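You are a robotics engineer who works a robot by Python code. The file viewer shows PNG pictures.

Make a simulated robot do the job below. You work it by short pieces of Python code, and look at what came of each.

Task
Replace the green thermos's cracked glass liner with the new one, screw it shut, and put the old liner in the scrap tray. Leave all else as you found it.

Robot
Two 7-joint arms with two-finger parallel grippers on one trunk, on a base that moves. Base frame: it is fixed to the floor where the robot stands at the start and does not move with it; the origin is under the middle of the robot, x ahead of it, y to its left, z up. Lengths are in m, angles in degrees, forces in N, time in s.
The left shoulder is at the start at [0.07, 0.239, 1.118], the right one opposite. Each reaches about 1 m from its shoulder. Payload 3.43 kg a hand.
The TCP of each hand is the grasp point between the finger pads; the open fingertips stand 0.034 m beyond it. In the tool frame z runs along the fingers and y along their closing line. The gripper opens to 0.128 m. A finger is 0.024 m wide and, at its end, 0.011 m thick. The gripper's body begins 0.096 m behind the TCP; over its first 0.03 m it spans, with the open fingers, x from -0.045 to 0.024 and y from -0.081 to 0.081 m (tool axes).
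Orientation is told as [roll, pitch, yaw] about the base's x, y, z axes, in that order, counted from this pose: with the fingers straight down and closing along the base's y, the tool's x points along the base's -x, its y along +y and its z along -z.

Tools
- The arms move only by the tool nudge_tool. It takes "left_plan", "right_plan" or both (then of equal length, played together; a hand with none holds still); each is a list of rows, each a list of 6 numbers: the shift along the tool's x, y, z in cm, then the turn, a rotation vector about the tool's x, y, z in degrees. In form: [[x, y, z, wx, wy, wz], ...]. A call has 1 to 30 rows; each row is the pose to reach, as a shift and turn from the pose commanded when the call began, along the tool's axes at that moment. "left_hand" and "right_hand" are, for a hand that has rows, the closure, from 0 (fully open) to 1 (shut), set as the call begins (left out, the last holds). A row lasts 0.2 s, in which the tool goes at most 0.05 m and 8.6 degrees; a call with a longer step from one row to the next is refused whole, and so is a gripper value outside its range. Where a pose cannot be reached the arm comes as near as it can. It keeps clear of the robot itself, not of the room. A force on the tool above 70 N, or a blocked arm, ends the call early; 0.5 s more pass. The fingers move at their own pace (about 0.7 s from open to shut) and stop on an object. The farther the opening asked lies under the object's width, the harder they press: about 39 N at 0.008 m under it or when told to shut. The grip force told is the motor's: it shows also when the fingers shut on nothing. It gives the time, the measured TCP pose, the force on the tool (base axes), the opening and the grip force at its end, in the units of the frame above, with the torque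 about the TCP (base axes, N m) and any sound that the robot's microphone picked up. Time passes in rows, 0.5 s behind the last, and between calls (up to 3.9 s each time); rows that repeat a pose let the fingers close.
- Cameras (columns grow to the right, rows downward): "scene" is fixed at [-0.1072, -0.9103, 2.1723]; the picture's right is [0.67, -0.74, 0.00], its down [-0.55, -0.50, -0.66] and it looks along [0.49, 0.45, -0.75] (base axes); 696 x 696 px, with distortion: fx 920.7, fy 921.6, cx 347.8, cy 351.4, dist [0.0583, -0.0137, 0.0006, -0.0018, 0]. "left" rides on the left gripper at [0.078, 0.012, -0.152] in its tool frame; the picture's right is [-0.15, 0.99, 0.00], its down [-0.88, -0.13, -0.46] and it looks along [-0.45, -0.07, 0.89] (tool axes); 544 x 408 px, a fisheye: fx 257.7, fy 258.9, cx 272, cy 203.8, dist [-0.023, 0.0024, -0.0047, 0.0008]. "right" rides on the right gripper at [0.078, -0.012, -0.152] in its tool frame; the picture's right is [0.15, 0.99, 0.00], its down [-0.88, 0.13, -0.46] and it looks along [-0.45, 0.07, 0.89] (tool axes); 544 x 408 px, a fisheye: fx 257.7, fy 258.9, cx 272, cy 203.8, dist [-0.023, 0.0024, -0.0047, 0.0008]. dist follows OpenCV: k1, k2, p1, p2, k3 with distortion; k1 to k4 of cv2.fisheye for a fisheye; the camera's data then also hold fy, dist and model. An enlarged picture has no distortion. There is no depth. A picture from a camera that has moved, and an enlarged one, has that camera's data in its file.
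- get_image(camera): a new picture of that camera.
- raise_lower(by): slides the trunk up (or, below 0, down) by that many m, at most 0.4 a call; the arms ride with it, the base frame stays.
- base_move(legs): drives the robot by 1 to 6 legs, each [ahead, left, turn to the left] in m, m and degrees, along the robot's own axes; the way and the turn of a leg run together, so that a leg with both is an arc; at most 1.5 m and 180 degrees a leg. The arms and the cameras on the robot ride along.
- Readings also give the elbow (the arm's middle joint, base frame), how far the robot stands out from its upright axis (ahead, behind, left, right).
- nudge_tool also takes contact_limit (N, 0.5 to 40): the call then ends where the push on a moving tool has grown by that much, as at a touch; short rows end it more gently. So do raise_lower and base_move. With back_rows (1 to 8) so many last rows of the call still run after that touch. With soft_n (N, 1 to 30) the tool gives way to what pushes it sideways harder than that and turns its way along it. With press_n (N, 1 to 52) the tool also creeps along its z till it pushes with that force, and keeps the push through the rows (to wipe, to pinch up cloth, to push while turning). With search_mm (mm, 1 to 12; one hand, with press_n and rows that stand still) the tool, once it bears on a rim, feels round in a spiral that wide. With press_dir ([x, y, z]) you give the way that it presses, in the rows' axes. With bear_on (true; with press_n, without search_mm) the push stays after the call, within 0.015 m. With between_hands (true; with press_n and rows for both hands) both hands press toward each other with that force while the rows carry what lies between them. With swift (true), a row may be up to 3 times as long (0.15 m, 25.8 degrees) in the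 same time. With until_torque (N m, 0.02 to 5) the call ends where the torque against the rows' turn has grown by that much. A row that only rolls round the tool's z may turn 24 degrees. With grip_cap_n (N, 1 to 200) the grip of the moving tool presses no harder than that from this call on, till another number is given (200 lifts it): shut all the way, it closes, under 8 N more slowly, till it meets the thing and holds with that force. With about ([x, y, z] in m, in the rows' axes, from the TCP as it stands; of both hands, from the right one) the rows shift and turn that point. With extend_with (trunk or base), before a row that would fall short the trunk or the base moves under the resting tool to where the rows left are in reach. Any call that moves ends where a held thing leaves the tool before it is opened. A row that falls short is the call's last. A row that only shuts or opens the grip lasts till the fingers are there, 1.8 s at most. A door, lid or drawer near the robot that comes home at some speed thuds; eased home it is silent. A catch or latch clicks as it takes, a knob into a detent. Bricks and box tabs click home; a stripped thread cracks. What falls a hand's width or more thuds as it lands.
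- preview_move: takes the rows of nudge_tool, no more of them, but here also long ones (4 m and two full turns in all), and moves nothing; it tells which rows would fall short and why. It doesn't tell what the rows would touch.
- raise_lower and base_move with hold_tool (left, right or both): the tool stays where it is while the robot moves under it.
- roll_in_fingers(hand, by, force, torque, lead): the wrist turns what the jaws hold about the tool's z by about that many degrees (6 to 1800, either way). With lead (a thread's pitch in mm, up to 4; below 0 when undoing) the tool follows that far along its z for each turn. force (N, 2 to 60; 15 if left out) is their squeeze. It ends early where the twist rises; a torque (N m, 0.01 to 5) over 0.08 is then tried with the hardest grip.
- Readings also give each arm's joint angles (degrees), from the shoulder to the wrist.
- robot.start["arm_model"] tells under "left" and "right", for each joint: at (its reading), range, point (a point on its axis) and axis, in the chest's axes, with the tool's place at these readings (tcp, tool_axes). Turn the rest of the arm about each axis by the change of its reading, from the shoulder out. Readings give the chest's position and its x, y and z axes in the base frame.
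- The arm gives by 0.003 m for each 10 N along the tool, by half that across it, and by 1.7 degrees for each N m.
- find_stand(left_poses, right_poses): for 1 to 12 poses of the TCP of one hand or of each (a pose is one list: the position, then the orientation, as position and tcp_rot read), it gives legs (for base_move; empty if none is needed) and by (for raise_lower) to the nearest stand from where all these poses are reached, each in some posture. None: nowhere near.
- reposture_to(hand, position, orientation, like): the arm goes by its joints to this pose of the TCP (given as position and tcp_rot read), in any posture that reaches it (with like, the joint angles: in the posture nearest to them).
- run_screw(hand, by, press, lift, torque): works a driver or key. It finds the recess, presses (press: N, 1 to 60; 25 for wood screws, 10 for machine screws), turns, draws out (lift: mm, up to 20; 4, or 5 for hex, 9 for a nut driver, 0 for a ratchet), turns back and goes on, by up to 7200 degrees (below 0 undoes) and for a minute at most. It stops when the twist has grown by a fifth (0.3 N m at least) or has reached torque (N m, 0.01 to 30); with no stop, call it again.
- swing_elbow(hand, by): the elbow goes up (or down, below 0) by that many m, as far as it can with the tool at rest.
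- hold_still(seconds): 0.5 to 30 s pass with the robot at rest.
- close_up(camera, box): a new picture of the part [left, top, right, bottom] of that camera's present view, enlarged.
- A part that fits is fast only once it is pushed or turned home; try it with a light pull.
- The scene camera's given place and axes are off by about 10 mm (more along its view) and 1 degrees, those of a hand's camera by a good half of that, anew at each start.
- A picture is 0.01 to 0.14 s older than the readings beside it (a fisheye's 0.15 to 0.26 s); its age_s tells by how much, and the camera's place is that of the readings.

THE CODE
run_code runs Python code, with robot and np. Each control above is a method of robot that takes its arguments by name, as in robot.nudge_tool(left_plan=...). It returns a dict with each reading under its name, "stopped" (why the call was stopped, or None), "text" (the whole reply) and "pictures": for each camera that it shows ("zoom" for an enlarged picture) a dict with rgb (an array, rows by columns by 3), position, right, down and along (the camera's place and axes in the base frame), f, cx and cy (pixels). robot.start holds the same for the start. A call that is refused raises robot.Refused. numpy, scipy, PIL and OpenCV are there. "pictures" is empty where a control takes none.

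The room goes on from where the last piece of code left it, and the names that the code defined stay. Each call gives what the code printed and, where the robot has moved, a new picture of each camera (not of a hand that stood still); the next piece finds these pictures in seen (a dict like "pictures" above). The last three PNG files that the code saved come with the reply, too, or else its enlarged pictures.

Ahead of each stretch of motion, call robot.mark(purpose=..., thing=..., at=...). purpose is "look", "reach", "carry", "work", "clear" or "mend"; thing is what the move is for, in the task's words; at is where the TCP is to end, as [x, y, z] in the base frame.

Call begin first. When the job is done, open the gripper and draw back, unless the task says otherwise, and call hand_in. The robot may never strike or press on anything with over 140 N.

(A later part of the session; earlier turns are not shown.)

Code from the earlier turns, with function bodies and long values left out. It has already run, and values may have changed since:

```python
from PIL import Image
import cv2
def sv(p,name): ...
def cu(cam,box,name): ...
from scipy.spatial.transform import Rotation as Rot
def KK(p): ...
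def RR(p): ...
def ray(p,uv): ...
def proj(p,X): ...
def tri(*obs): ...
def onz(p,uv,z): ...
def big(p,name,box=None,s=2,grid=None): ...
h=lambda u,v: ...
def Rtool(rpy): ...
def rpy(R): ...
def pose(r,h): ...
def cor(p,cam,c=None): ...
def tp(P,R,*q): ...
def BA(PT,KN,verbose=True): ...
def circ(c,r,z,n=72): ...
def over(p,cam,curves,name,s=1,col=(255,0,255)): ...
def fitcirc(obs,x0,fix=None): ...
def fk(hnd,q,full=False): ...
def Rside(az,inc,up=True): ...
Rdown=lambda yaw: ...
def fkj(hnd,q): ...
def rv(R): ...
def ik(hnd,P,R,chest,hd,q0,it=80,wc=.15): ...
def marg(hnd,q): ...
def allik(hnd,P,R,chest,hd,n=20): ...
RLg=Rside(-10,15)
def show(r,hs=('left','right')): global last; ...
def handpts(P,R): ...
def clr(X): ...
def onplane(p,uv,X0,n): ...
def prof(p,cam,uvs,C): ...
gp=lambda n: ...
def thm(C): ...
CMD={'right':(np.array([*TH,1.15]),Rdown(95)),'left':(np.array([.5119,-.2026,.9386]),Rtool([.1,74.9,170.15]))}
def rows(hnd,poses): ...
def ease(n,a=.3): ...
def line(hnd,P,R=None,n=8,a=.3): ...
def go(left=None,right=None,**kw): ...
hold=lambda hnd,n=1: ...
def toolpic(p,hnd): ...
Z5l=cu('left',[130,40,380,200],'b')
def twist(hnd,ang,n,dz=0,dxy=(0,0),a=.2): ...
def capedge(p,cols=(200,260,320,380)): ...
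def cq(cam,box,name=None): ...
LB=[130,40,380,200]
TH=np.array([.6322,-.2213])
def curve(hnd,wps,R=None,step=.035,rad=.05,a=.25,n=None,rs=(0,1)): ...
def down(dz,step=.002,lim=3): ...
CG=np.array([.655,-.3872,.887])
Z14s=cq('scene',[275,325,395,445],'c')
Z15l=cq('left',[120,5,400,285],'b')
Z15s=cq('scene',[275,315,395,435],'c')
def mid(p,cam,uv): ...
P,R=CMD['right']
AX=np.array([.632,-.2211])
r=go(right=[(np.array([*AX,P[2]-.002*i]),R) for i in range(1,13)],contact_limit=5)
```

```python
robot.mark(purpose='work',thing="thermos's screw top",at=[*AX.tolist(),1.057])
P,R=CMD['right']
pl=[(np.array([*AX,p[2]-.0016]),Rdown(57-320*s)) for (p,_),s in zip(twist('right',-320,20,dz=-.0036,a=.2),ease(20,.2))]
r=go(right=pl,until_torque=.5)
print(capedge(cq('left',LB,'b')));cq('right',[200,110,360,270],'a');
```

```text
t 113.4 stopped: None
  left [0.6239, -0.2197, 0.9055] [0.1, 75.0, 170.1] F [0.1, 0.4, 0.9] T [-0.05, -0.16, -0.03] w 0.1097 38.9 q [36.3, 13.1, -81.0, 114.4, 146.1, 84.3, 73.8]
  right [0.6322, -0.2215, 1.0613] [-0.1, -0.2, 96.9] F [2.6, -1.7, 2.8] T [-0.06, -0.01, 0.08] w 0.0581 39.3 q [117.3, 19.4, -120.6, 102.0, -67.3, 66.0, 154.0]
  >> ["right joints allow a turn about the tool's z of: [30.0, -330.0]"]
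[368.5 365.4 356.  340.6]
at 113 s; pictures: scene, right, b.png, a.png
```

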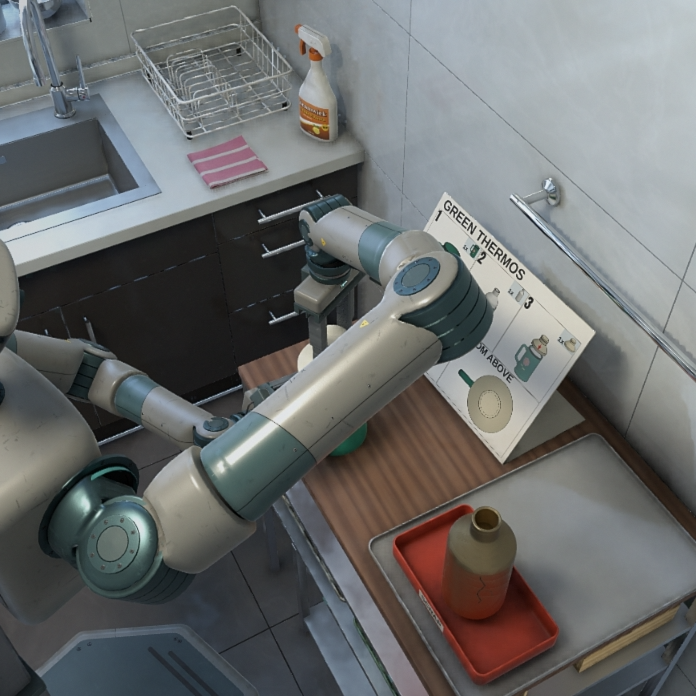

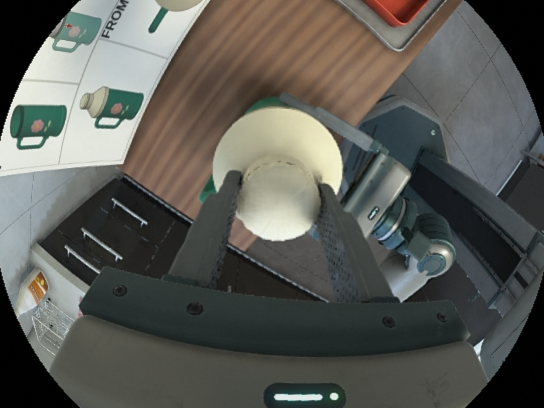

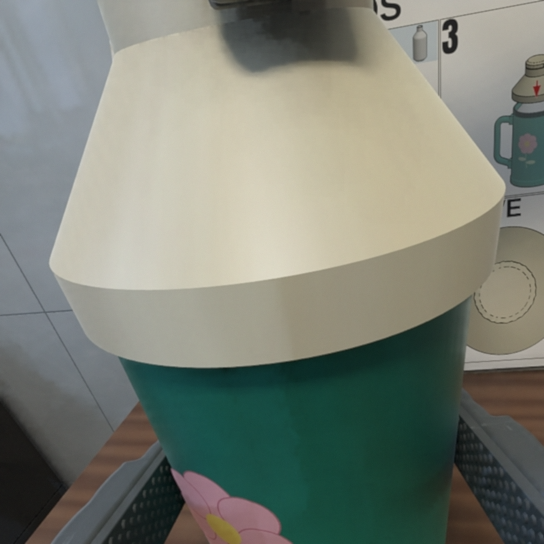

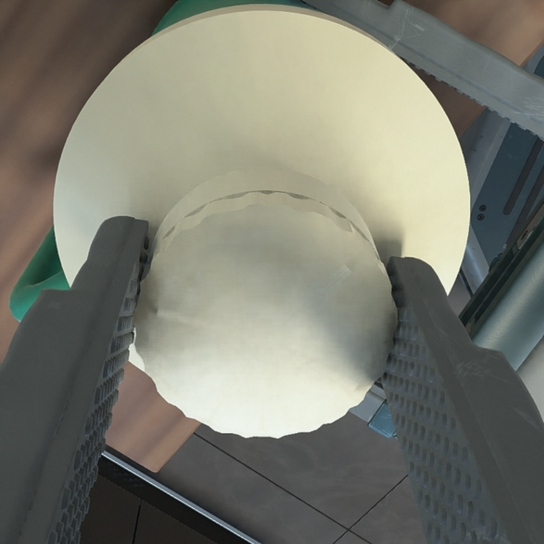

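```python
def regrip(back,z):
    P,R=CMD['right']
    go(right=[(np.array([*AX,z]),R)]*2,right_hand=.4)
    go(right=twist('right',back,int(np.ceil(back/18.5)),a=.15))
    return go(right=hold('right'),right_hand=1)
AX=np.array([.6322,-.2213])
r=regrip(290,1.0612)
r=go(right=twist('right',-290,18,dz=-.0036,a=.2),until_torque=.5)
print(capedge(cq('left',LB,'b')))
if not r['stopped']:
    r=regrip(180,1.0578)
    Z16r=cq('right',[200,110,360,270],'a');print(capedge(cq('left',LB,'b')))
```

```text
t 114.1 stopped: None
  left [0.6239, -0.2197, 0.9055] [0.0, 75.0, 170.1] F [-0.4, -0.4, 0.4] T [0.0, -0.11, 0.02] w 0.1097 38.9 q [36.4, 13.1, -81.0, 114.4, 146.1, 84.4, 73.7]
  right [0.6329, -0.2201, 1.0611] [0.4, 0.1, 96.8] F [-0.3, 0.6, 0.6] T [0.03, -0.03, 0.01] w 0.0771 0.0 q [117.2, 19.0, -120.5, 101.4, -66.8, 66.5, 153.7]
  >> ["right joints allow a turn about the tool's z of: [30.0, -330.0]"]
t 117.8 stopped: None
  left [0.6239, -0.2197, 0.9055] [0.0, 75.0, 170.1] F [0.1, -0.6, 0.5] T [0.02, -0.08, -0.01] w 0.1097 38.7 q [36.4, 13.1, -81.0, 114.4, 146.1, 84.4, 73.7]
  right [0.6306, -0.2206, 1.0621] [0.0, -0.2, 27.1] F [0.2, 0.8, -0.3] T [0.0, -0.02, -0.01] w 0.0771 0.0 q [100.5, 24.5, -96.6, 101.9, -81.4, 86.0, -130.4]
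  >> ["right joints allow a turn about the tool's z of: [320.0, -40.0]"]
t 118.8 stopped: None
  left [0.6239, -0.2198, 0.9055] [0.0, 75.0, 170.0] F [0.3, -1.2, 1.5] T [0.03, -0.1, -0.04] w 0.1097 38.9 q [36.4, 13.1, -81.0, 114.4, 146.1, 84.4, 73.7]
  right [0.6306, -0.2203, 1.0621] [-0.1, -0.1, 27.1] F [0.2, 1.4, -0.9] T [0.0, -0.03, 0.0] w 0.0579 38.7 q [100.5, 24.5, -96.6, 101.9, -81.4, 86.0, -130.3]
  >> ["right joints allow a turn about the tool's z of: [320.0, -40.0]"]
t 122.9 stopped: None
  left [0.6239, -0.2198, 0.9055] [0.0, 75.0, 170.1] F [-0.8, -1.6, 0.1] T [-0.04, -0.1, -0.02] w 0.1097 39.1 q [36.3, 13.1, -81.0, 114.3, 146.1, 84.3, 73.8]
  right [0.632, -0.2204, 1.0589] [-0.3, 0.1, 96.7] F [0.4, 2.3, 2.2] T [-0.02, -0.03, 0.05] w 0.0579 38.8 q [116.8, 19.3, -120.4, 102.1, -68.0, 66.0, 154.7]
  >> ["right joints allow a turn about the tool's z of: [30.0, -330.0]"]
[381.6 379.4 370.6 355. ]
t 123.7 stopped: None
  left [0.6239, -0.2197, 0.9055] [0.0, 75.0, 170.1] F [-0.6, -0.5, -0.4] T [0.01, -0.07, 0.0] w 0.1097 39.3 q [36.3, 13.1, -81.0, 114.3, 146.0, 84.3, 73.8]
  right [0.6302, -0.2222, 1.0575] [0.0, -0.1, 96.9] F [-0.5, 0.3, 0.6] T [0.0, -0.02, 0.02] w 0.077 0.0 q [116.8, 19.5, -120.4, 102.2, -68.0, 66.1, 154.5]
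  >> ["right joints allow a turn about the tool's z of: [30.0, -330.0]"]
t 126.3 stopped: None
  left [0.6239, -0.2197, 0.9055] [0.0, 75.0, 170.1] F [-1.0, 0.0, -0.6] T [-0.05, -0.04, 0.0] w 0.1097 38.7 q [36.3, 13.1, -81.0, 114.4, 146.1, 84.4, 73.8]
  right [0.6319, -0.2214, 1.0578] [0.1, -0.1, -83.2] F [-1.0, -0.1, 0.3] T [0.05, 0.03, 0.03] w 0.077 0.1 q [104.5, 23.8, -102.8, 102.0, -78.6, 80.9, -21.2]
  >> ["right joints allow a turn about the tool's z of: [210.0, -150.0]"]
t 127.3 stopped: None
  left [0.6241, -0.2197, 0.9056] [0.2, 74.9, 170.4] F [1.6, 0.3, 0.0] T [-0.02, 0.01, -0.02] w 0.1097 39.2 q [36.4, 13.1, -80.9, 114.4, 146.2, 84.4, 73.8]
  right [0.6324, -0.2212, 1.0579] [0.0, -0.1, -83.2] F [-1.7, -0.8, -0.8] T [-0.06, -0.02, -0.02] w 0.0582 38.8 q [104.5, 23.7, -102.7, 101.7, -78.4, 81.0, -21.3]
  >> ["right joints allow a turn about the tool's z of: [210.0, -150.0]"]
[381.3 379.1 370.4 354.7]
at 127 s; pictures: scene, right, a.png, b.png
```

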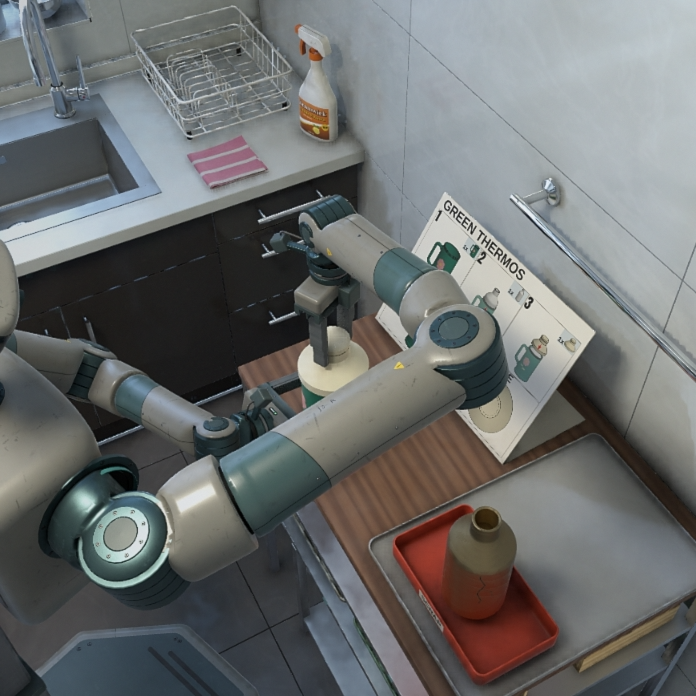

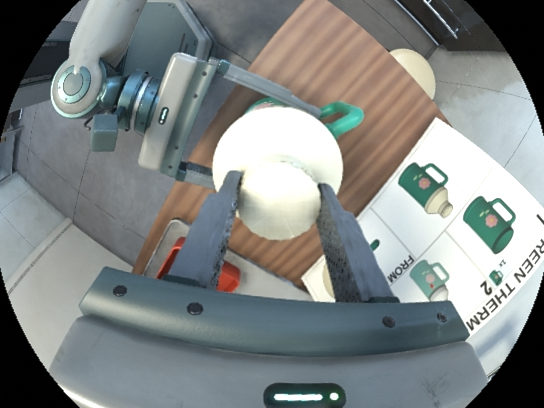

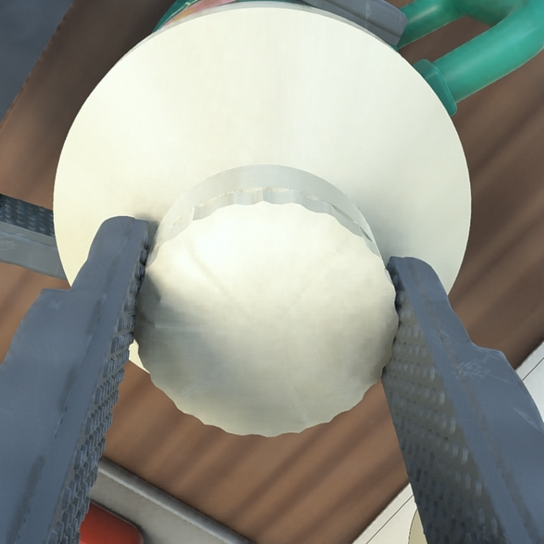

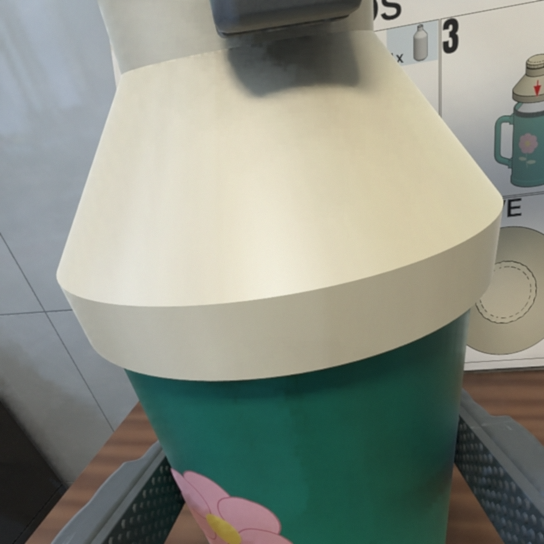

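```python
P,R=CMD['right']
angs=np.cumsum([6,11,14,14,12,10,8,6]+[4]*22)
r=go(right=[(P-[0,0,a/360*.004+.0003],Rot.from_euler('z',-a,degrees=True).as_matrix()@R) for a in angs],until_torque=.8)
print(capedge(cq('left',LB,'b')));Z17r=cq('right',[200,110,360,270],'a')
```

```text
t 132.1 stopped: stopped in row 18 (right hand): the torque grew by the amount asked; the commanded pose is now the measured one
  left [0.6242, -0.2202, 0.9055] [-0.1, 75.0, 168.8] F [0.2, -1.3, 0.2] T [-0.22, -0.12, -0.3] w 0.1097 38.9 q [36.6, 13.7, -81.2, 114.7, 146.6, 83.3, 73.7]
  right [0.6311, -0.2215, 1.0566] [0.0, -0.2, 160.0] F [0.4, 1.0, 1.4] T [-0.02, -0.04, 0.19] w 0.0573 36.4 q [111.2, 21.9, -112.2, 102.1, -73.1, 73.0, 93.9]
  >> ["right joints allow a turn about the tool's z of: [100.0, -260.0]", 'stopped in row 18 (right hand): the torque grew by the amount asked; the commanded pose is now the measured one']
[386.2 384.5 375.7 360.1]
at 132 s; pictures: scene, right, b.png, a.png
```

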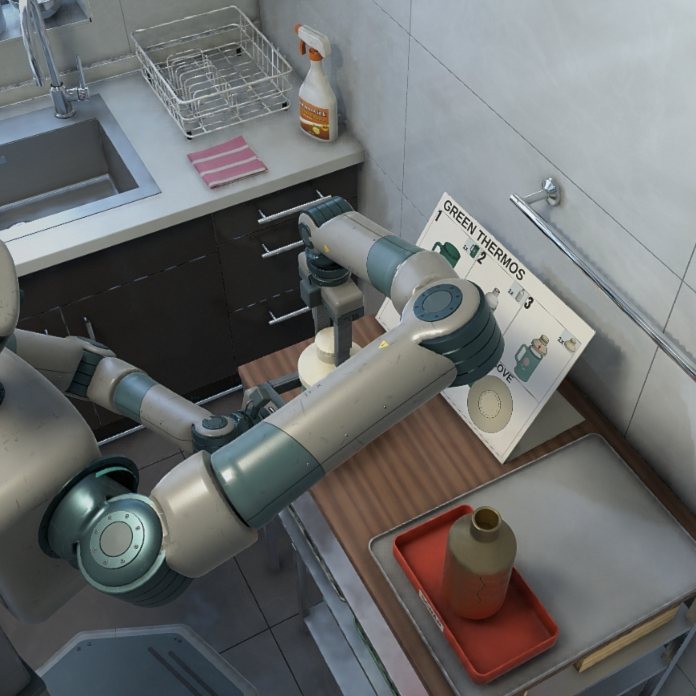

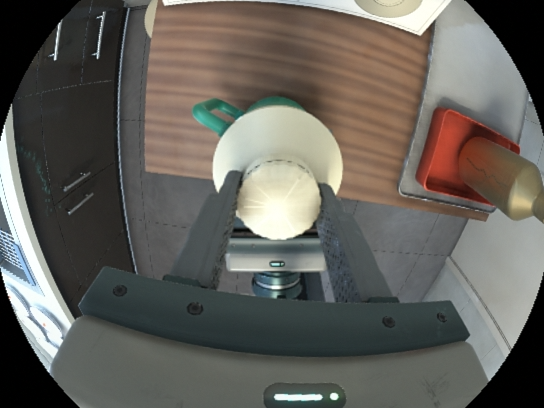

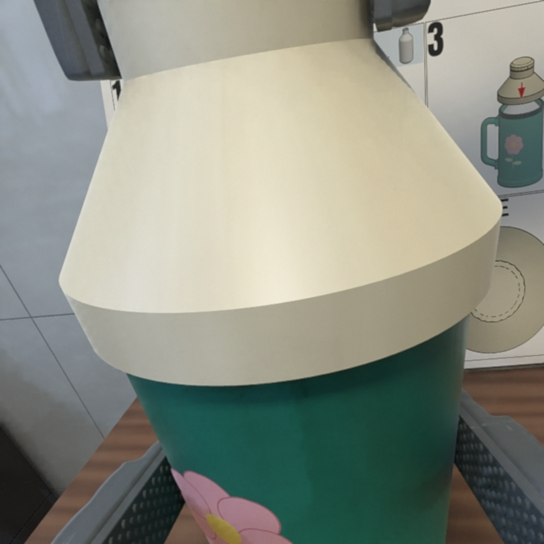

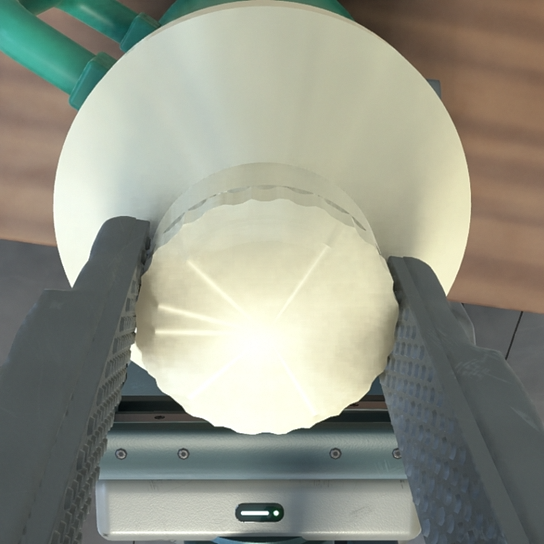

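```python
Zn=cq('left',LB)
def shift(a,b,box):
    x0,y0,x1,y1=box
    f=lambda p:cv2.GaussianBlur((lambda im:(im[...,0]/(im.sum(2)+1)))(np.asarray(p['rgb']).astype(np.float32)),(0,0),1)[y0:y1,x0:x1]
    return cv2.findTransformECC(f(a),f(b),np.eye(2,3,dtype=np.float32),cv2.MOTION_TRANSLATION)[1][:,2]
print('flower',shift(Z5l,Zn,(200,475,300,543)),'edge',capedge(Zn)-capedge(Z5l))
A=np.asarray(Z5l['rgb']).astype(np.uint8);B=np.asarray(Zn['rgb']).astype(np.uint8)
Image.fromarray(np.hstack([A,B])).save('a.png')
```

```text
flower [-0.1795 -0.4756] edge [-0.6 -0.8 -0.9 -0.7]
at 132 s; pictures: a.png
```

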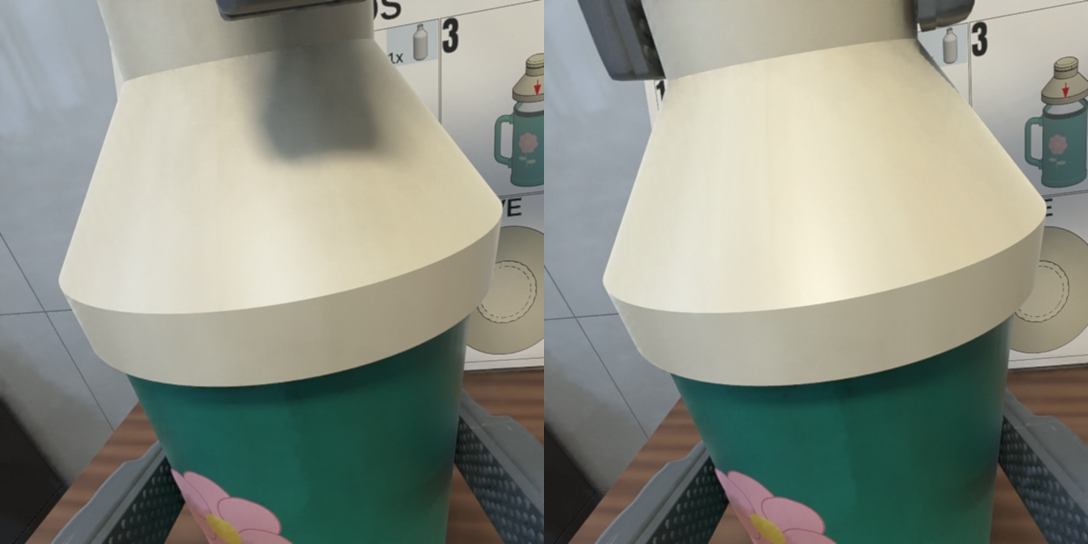

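```python
P,R=CMD['right'];PLc=CMD['left'][0]-.16*RLg[:,2];PRc=np.array([.6,-.38,1.22])
robot.mark(purpose='clear',thing='green thermos',at=PRc.tolist())
r=go(right=hold('right',2),right_hand=0)
r=go(left=hold('left',3),right=line('right',P+[0,0,.06],None,3),left_hand=0)
assert r['left_grip_width']>.125
r=go(left=line('left',PLc,None,9),right=curve('right',[P+[0,0,.13],PRc],rad=.06,n=9))
cq('scene',[265,320,405,460],'a');cq('left',[170,20,380,230],'b');
```

```text
t 133.1 stopped: None
  left [0.6242, -0.22, 0.9055] [0.0, 75.0, 168.9] F [-1.6, -1.3, 0.3] T [-0.04, -0.02, 0.04] w 0.1097 38.9 q [36.6, 13.7, -81.1, 114.7, 146.7, 83.2, 73.7]
  right [0.6327, -0.2225, 1.0553] [0.0, -0.3, 160.0] F [-0.1, 0.0, 0.0] T [0.0, -0.01, 0.03] w 0.1278 0.1 q [111.1, 21.9, -112.1, 101.8, -73.1, 73.1, 93.6]
  >> ["right joints allow a turn about the tool's z of: [100.0, -260.0]"]
t 134.2 stopped: None
  left [0.6241, -0.2193, 0.9048] [-0.1, 75.0, 168.8] F [0.2, 0.2, -0.1] T [-0.01, 0.01, -0.01] w 0.1277 0.0 q [36.7, 13.8, -81.1, 114.7, 146.8, 83.2, 73.7]
  right [0.6314, -0.2206, 1.1173] [0.0, -0.2, 160.0] F [-0.2, 0.5, 0.6] T [-0.01, -0.01, -0.03] w 0.1278 0.0 q [115.2, 22.4, -108.9, 100.3, -68.4, 78.0, 91.7]
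  >> ["left joints allow a turn about the tool's z of: [280.0, -140.0]", "right joints allow a turn about the tool's z of: [100.0, -270.0]"]
t 137.3 stopped: None
  left [0.4729, -0.189, 0.9458] [-0.2, 74.9, 168.7] F [0.3, -0.1, -0.3] T [-0.02, 0.01, 0.02] w 0.1277 0.1 q [23.2, 13.5, -85.7, 135.9, 131.3, 97.4, 59.9]
  right [0.6012, -0.38, 1.2196] [0.0, -0.3, 160.0] F [-0.1, -0.3, 0.3] T [0.0, 0.01, 0.02] w 0.1278 0.1 q [125.4, 41.9, -106.6, 105.3, -63.1, 91.1, 79.9]
  >> ["left joints allow a turn about the tool's z of: [250.0, -140.0]", "right joints allow a turn about the tool's z of: [110.0, -260.0]"]
at 137 s; pictures: scene, right, left, a.png, b.png
```

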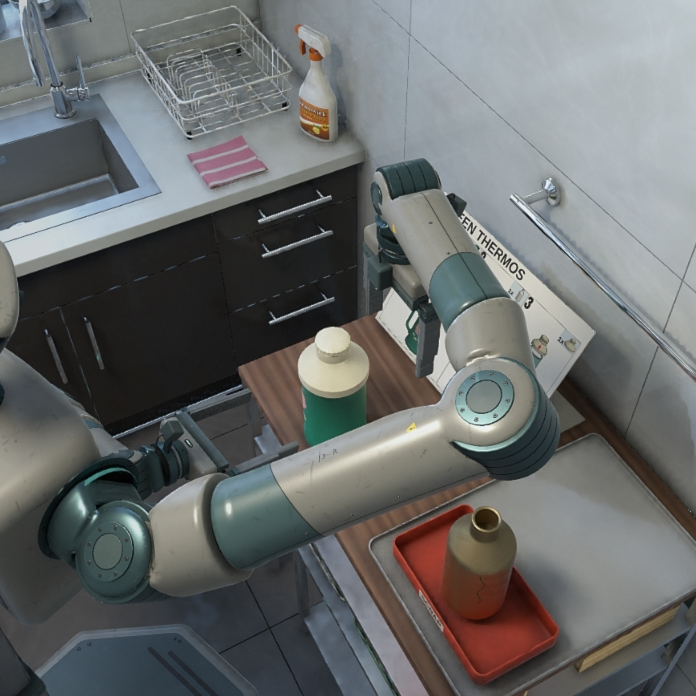

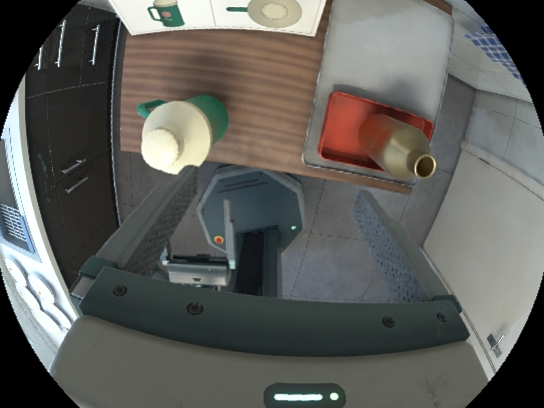

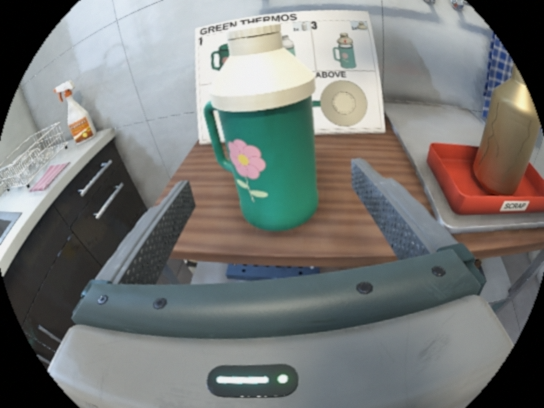

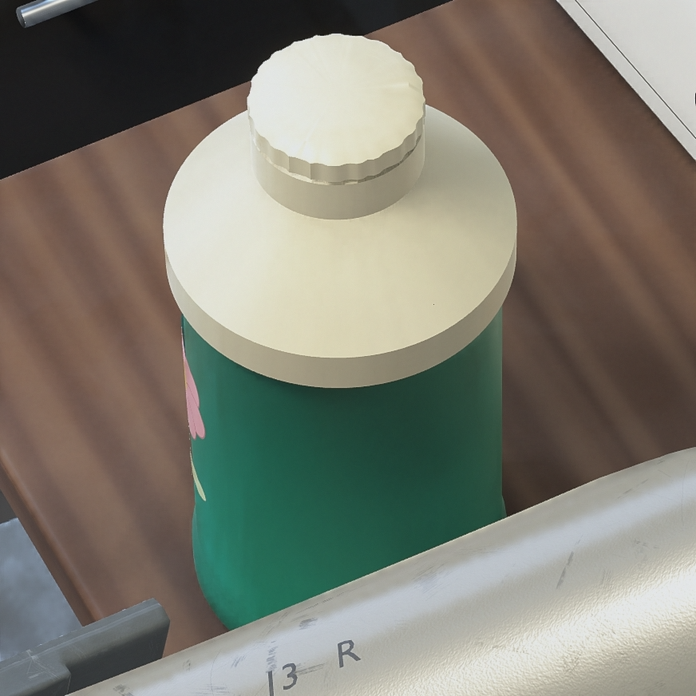

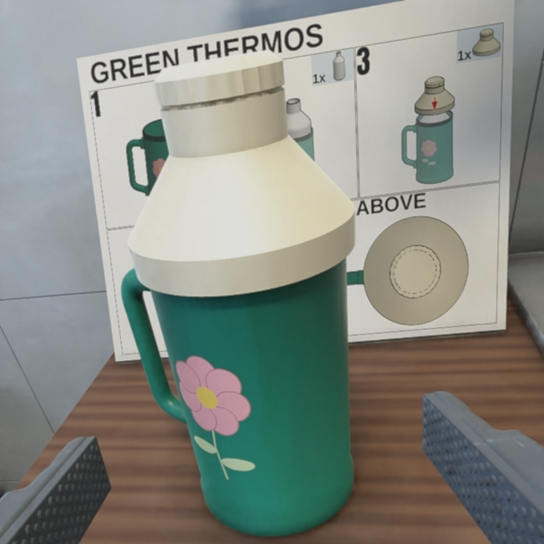

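Request:
hand_in()

```text
Handed in.
```

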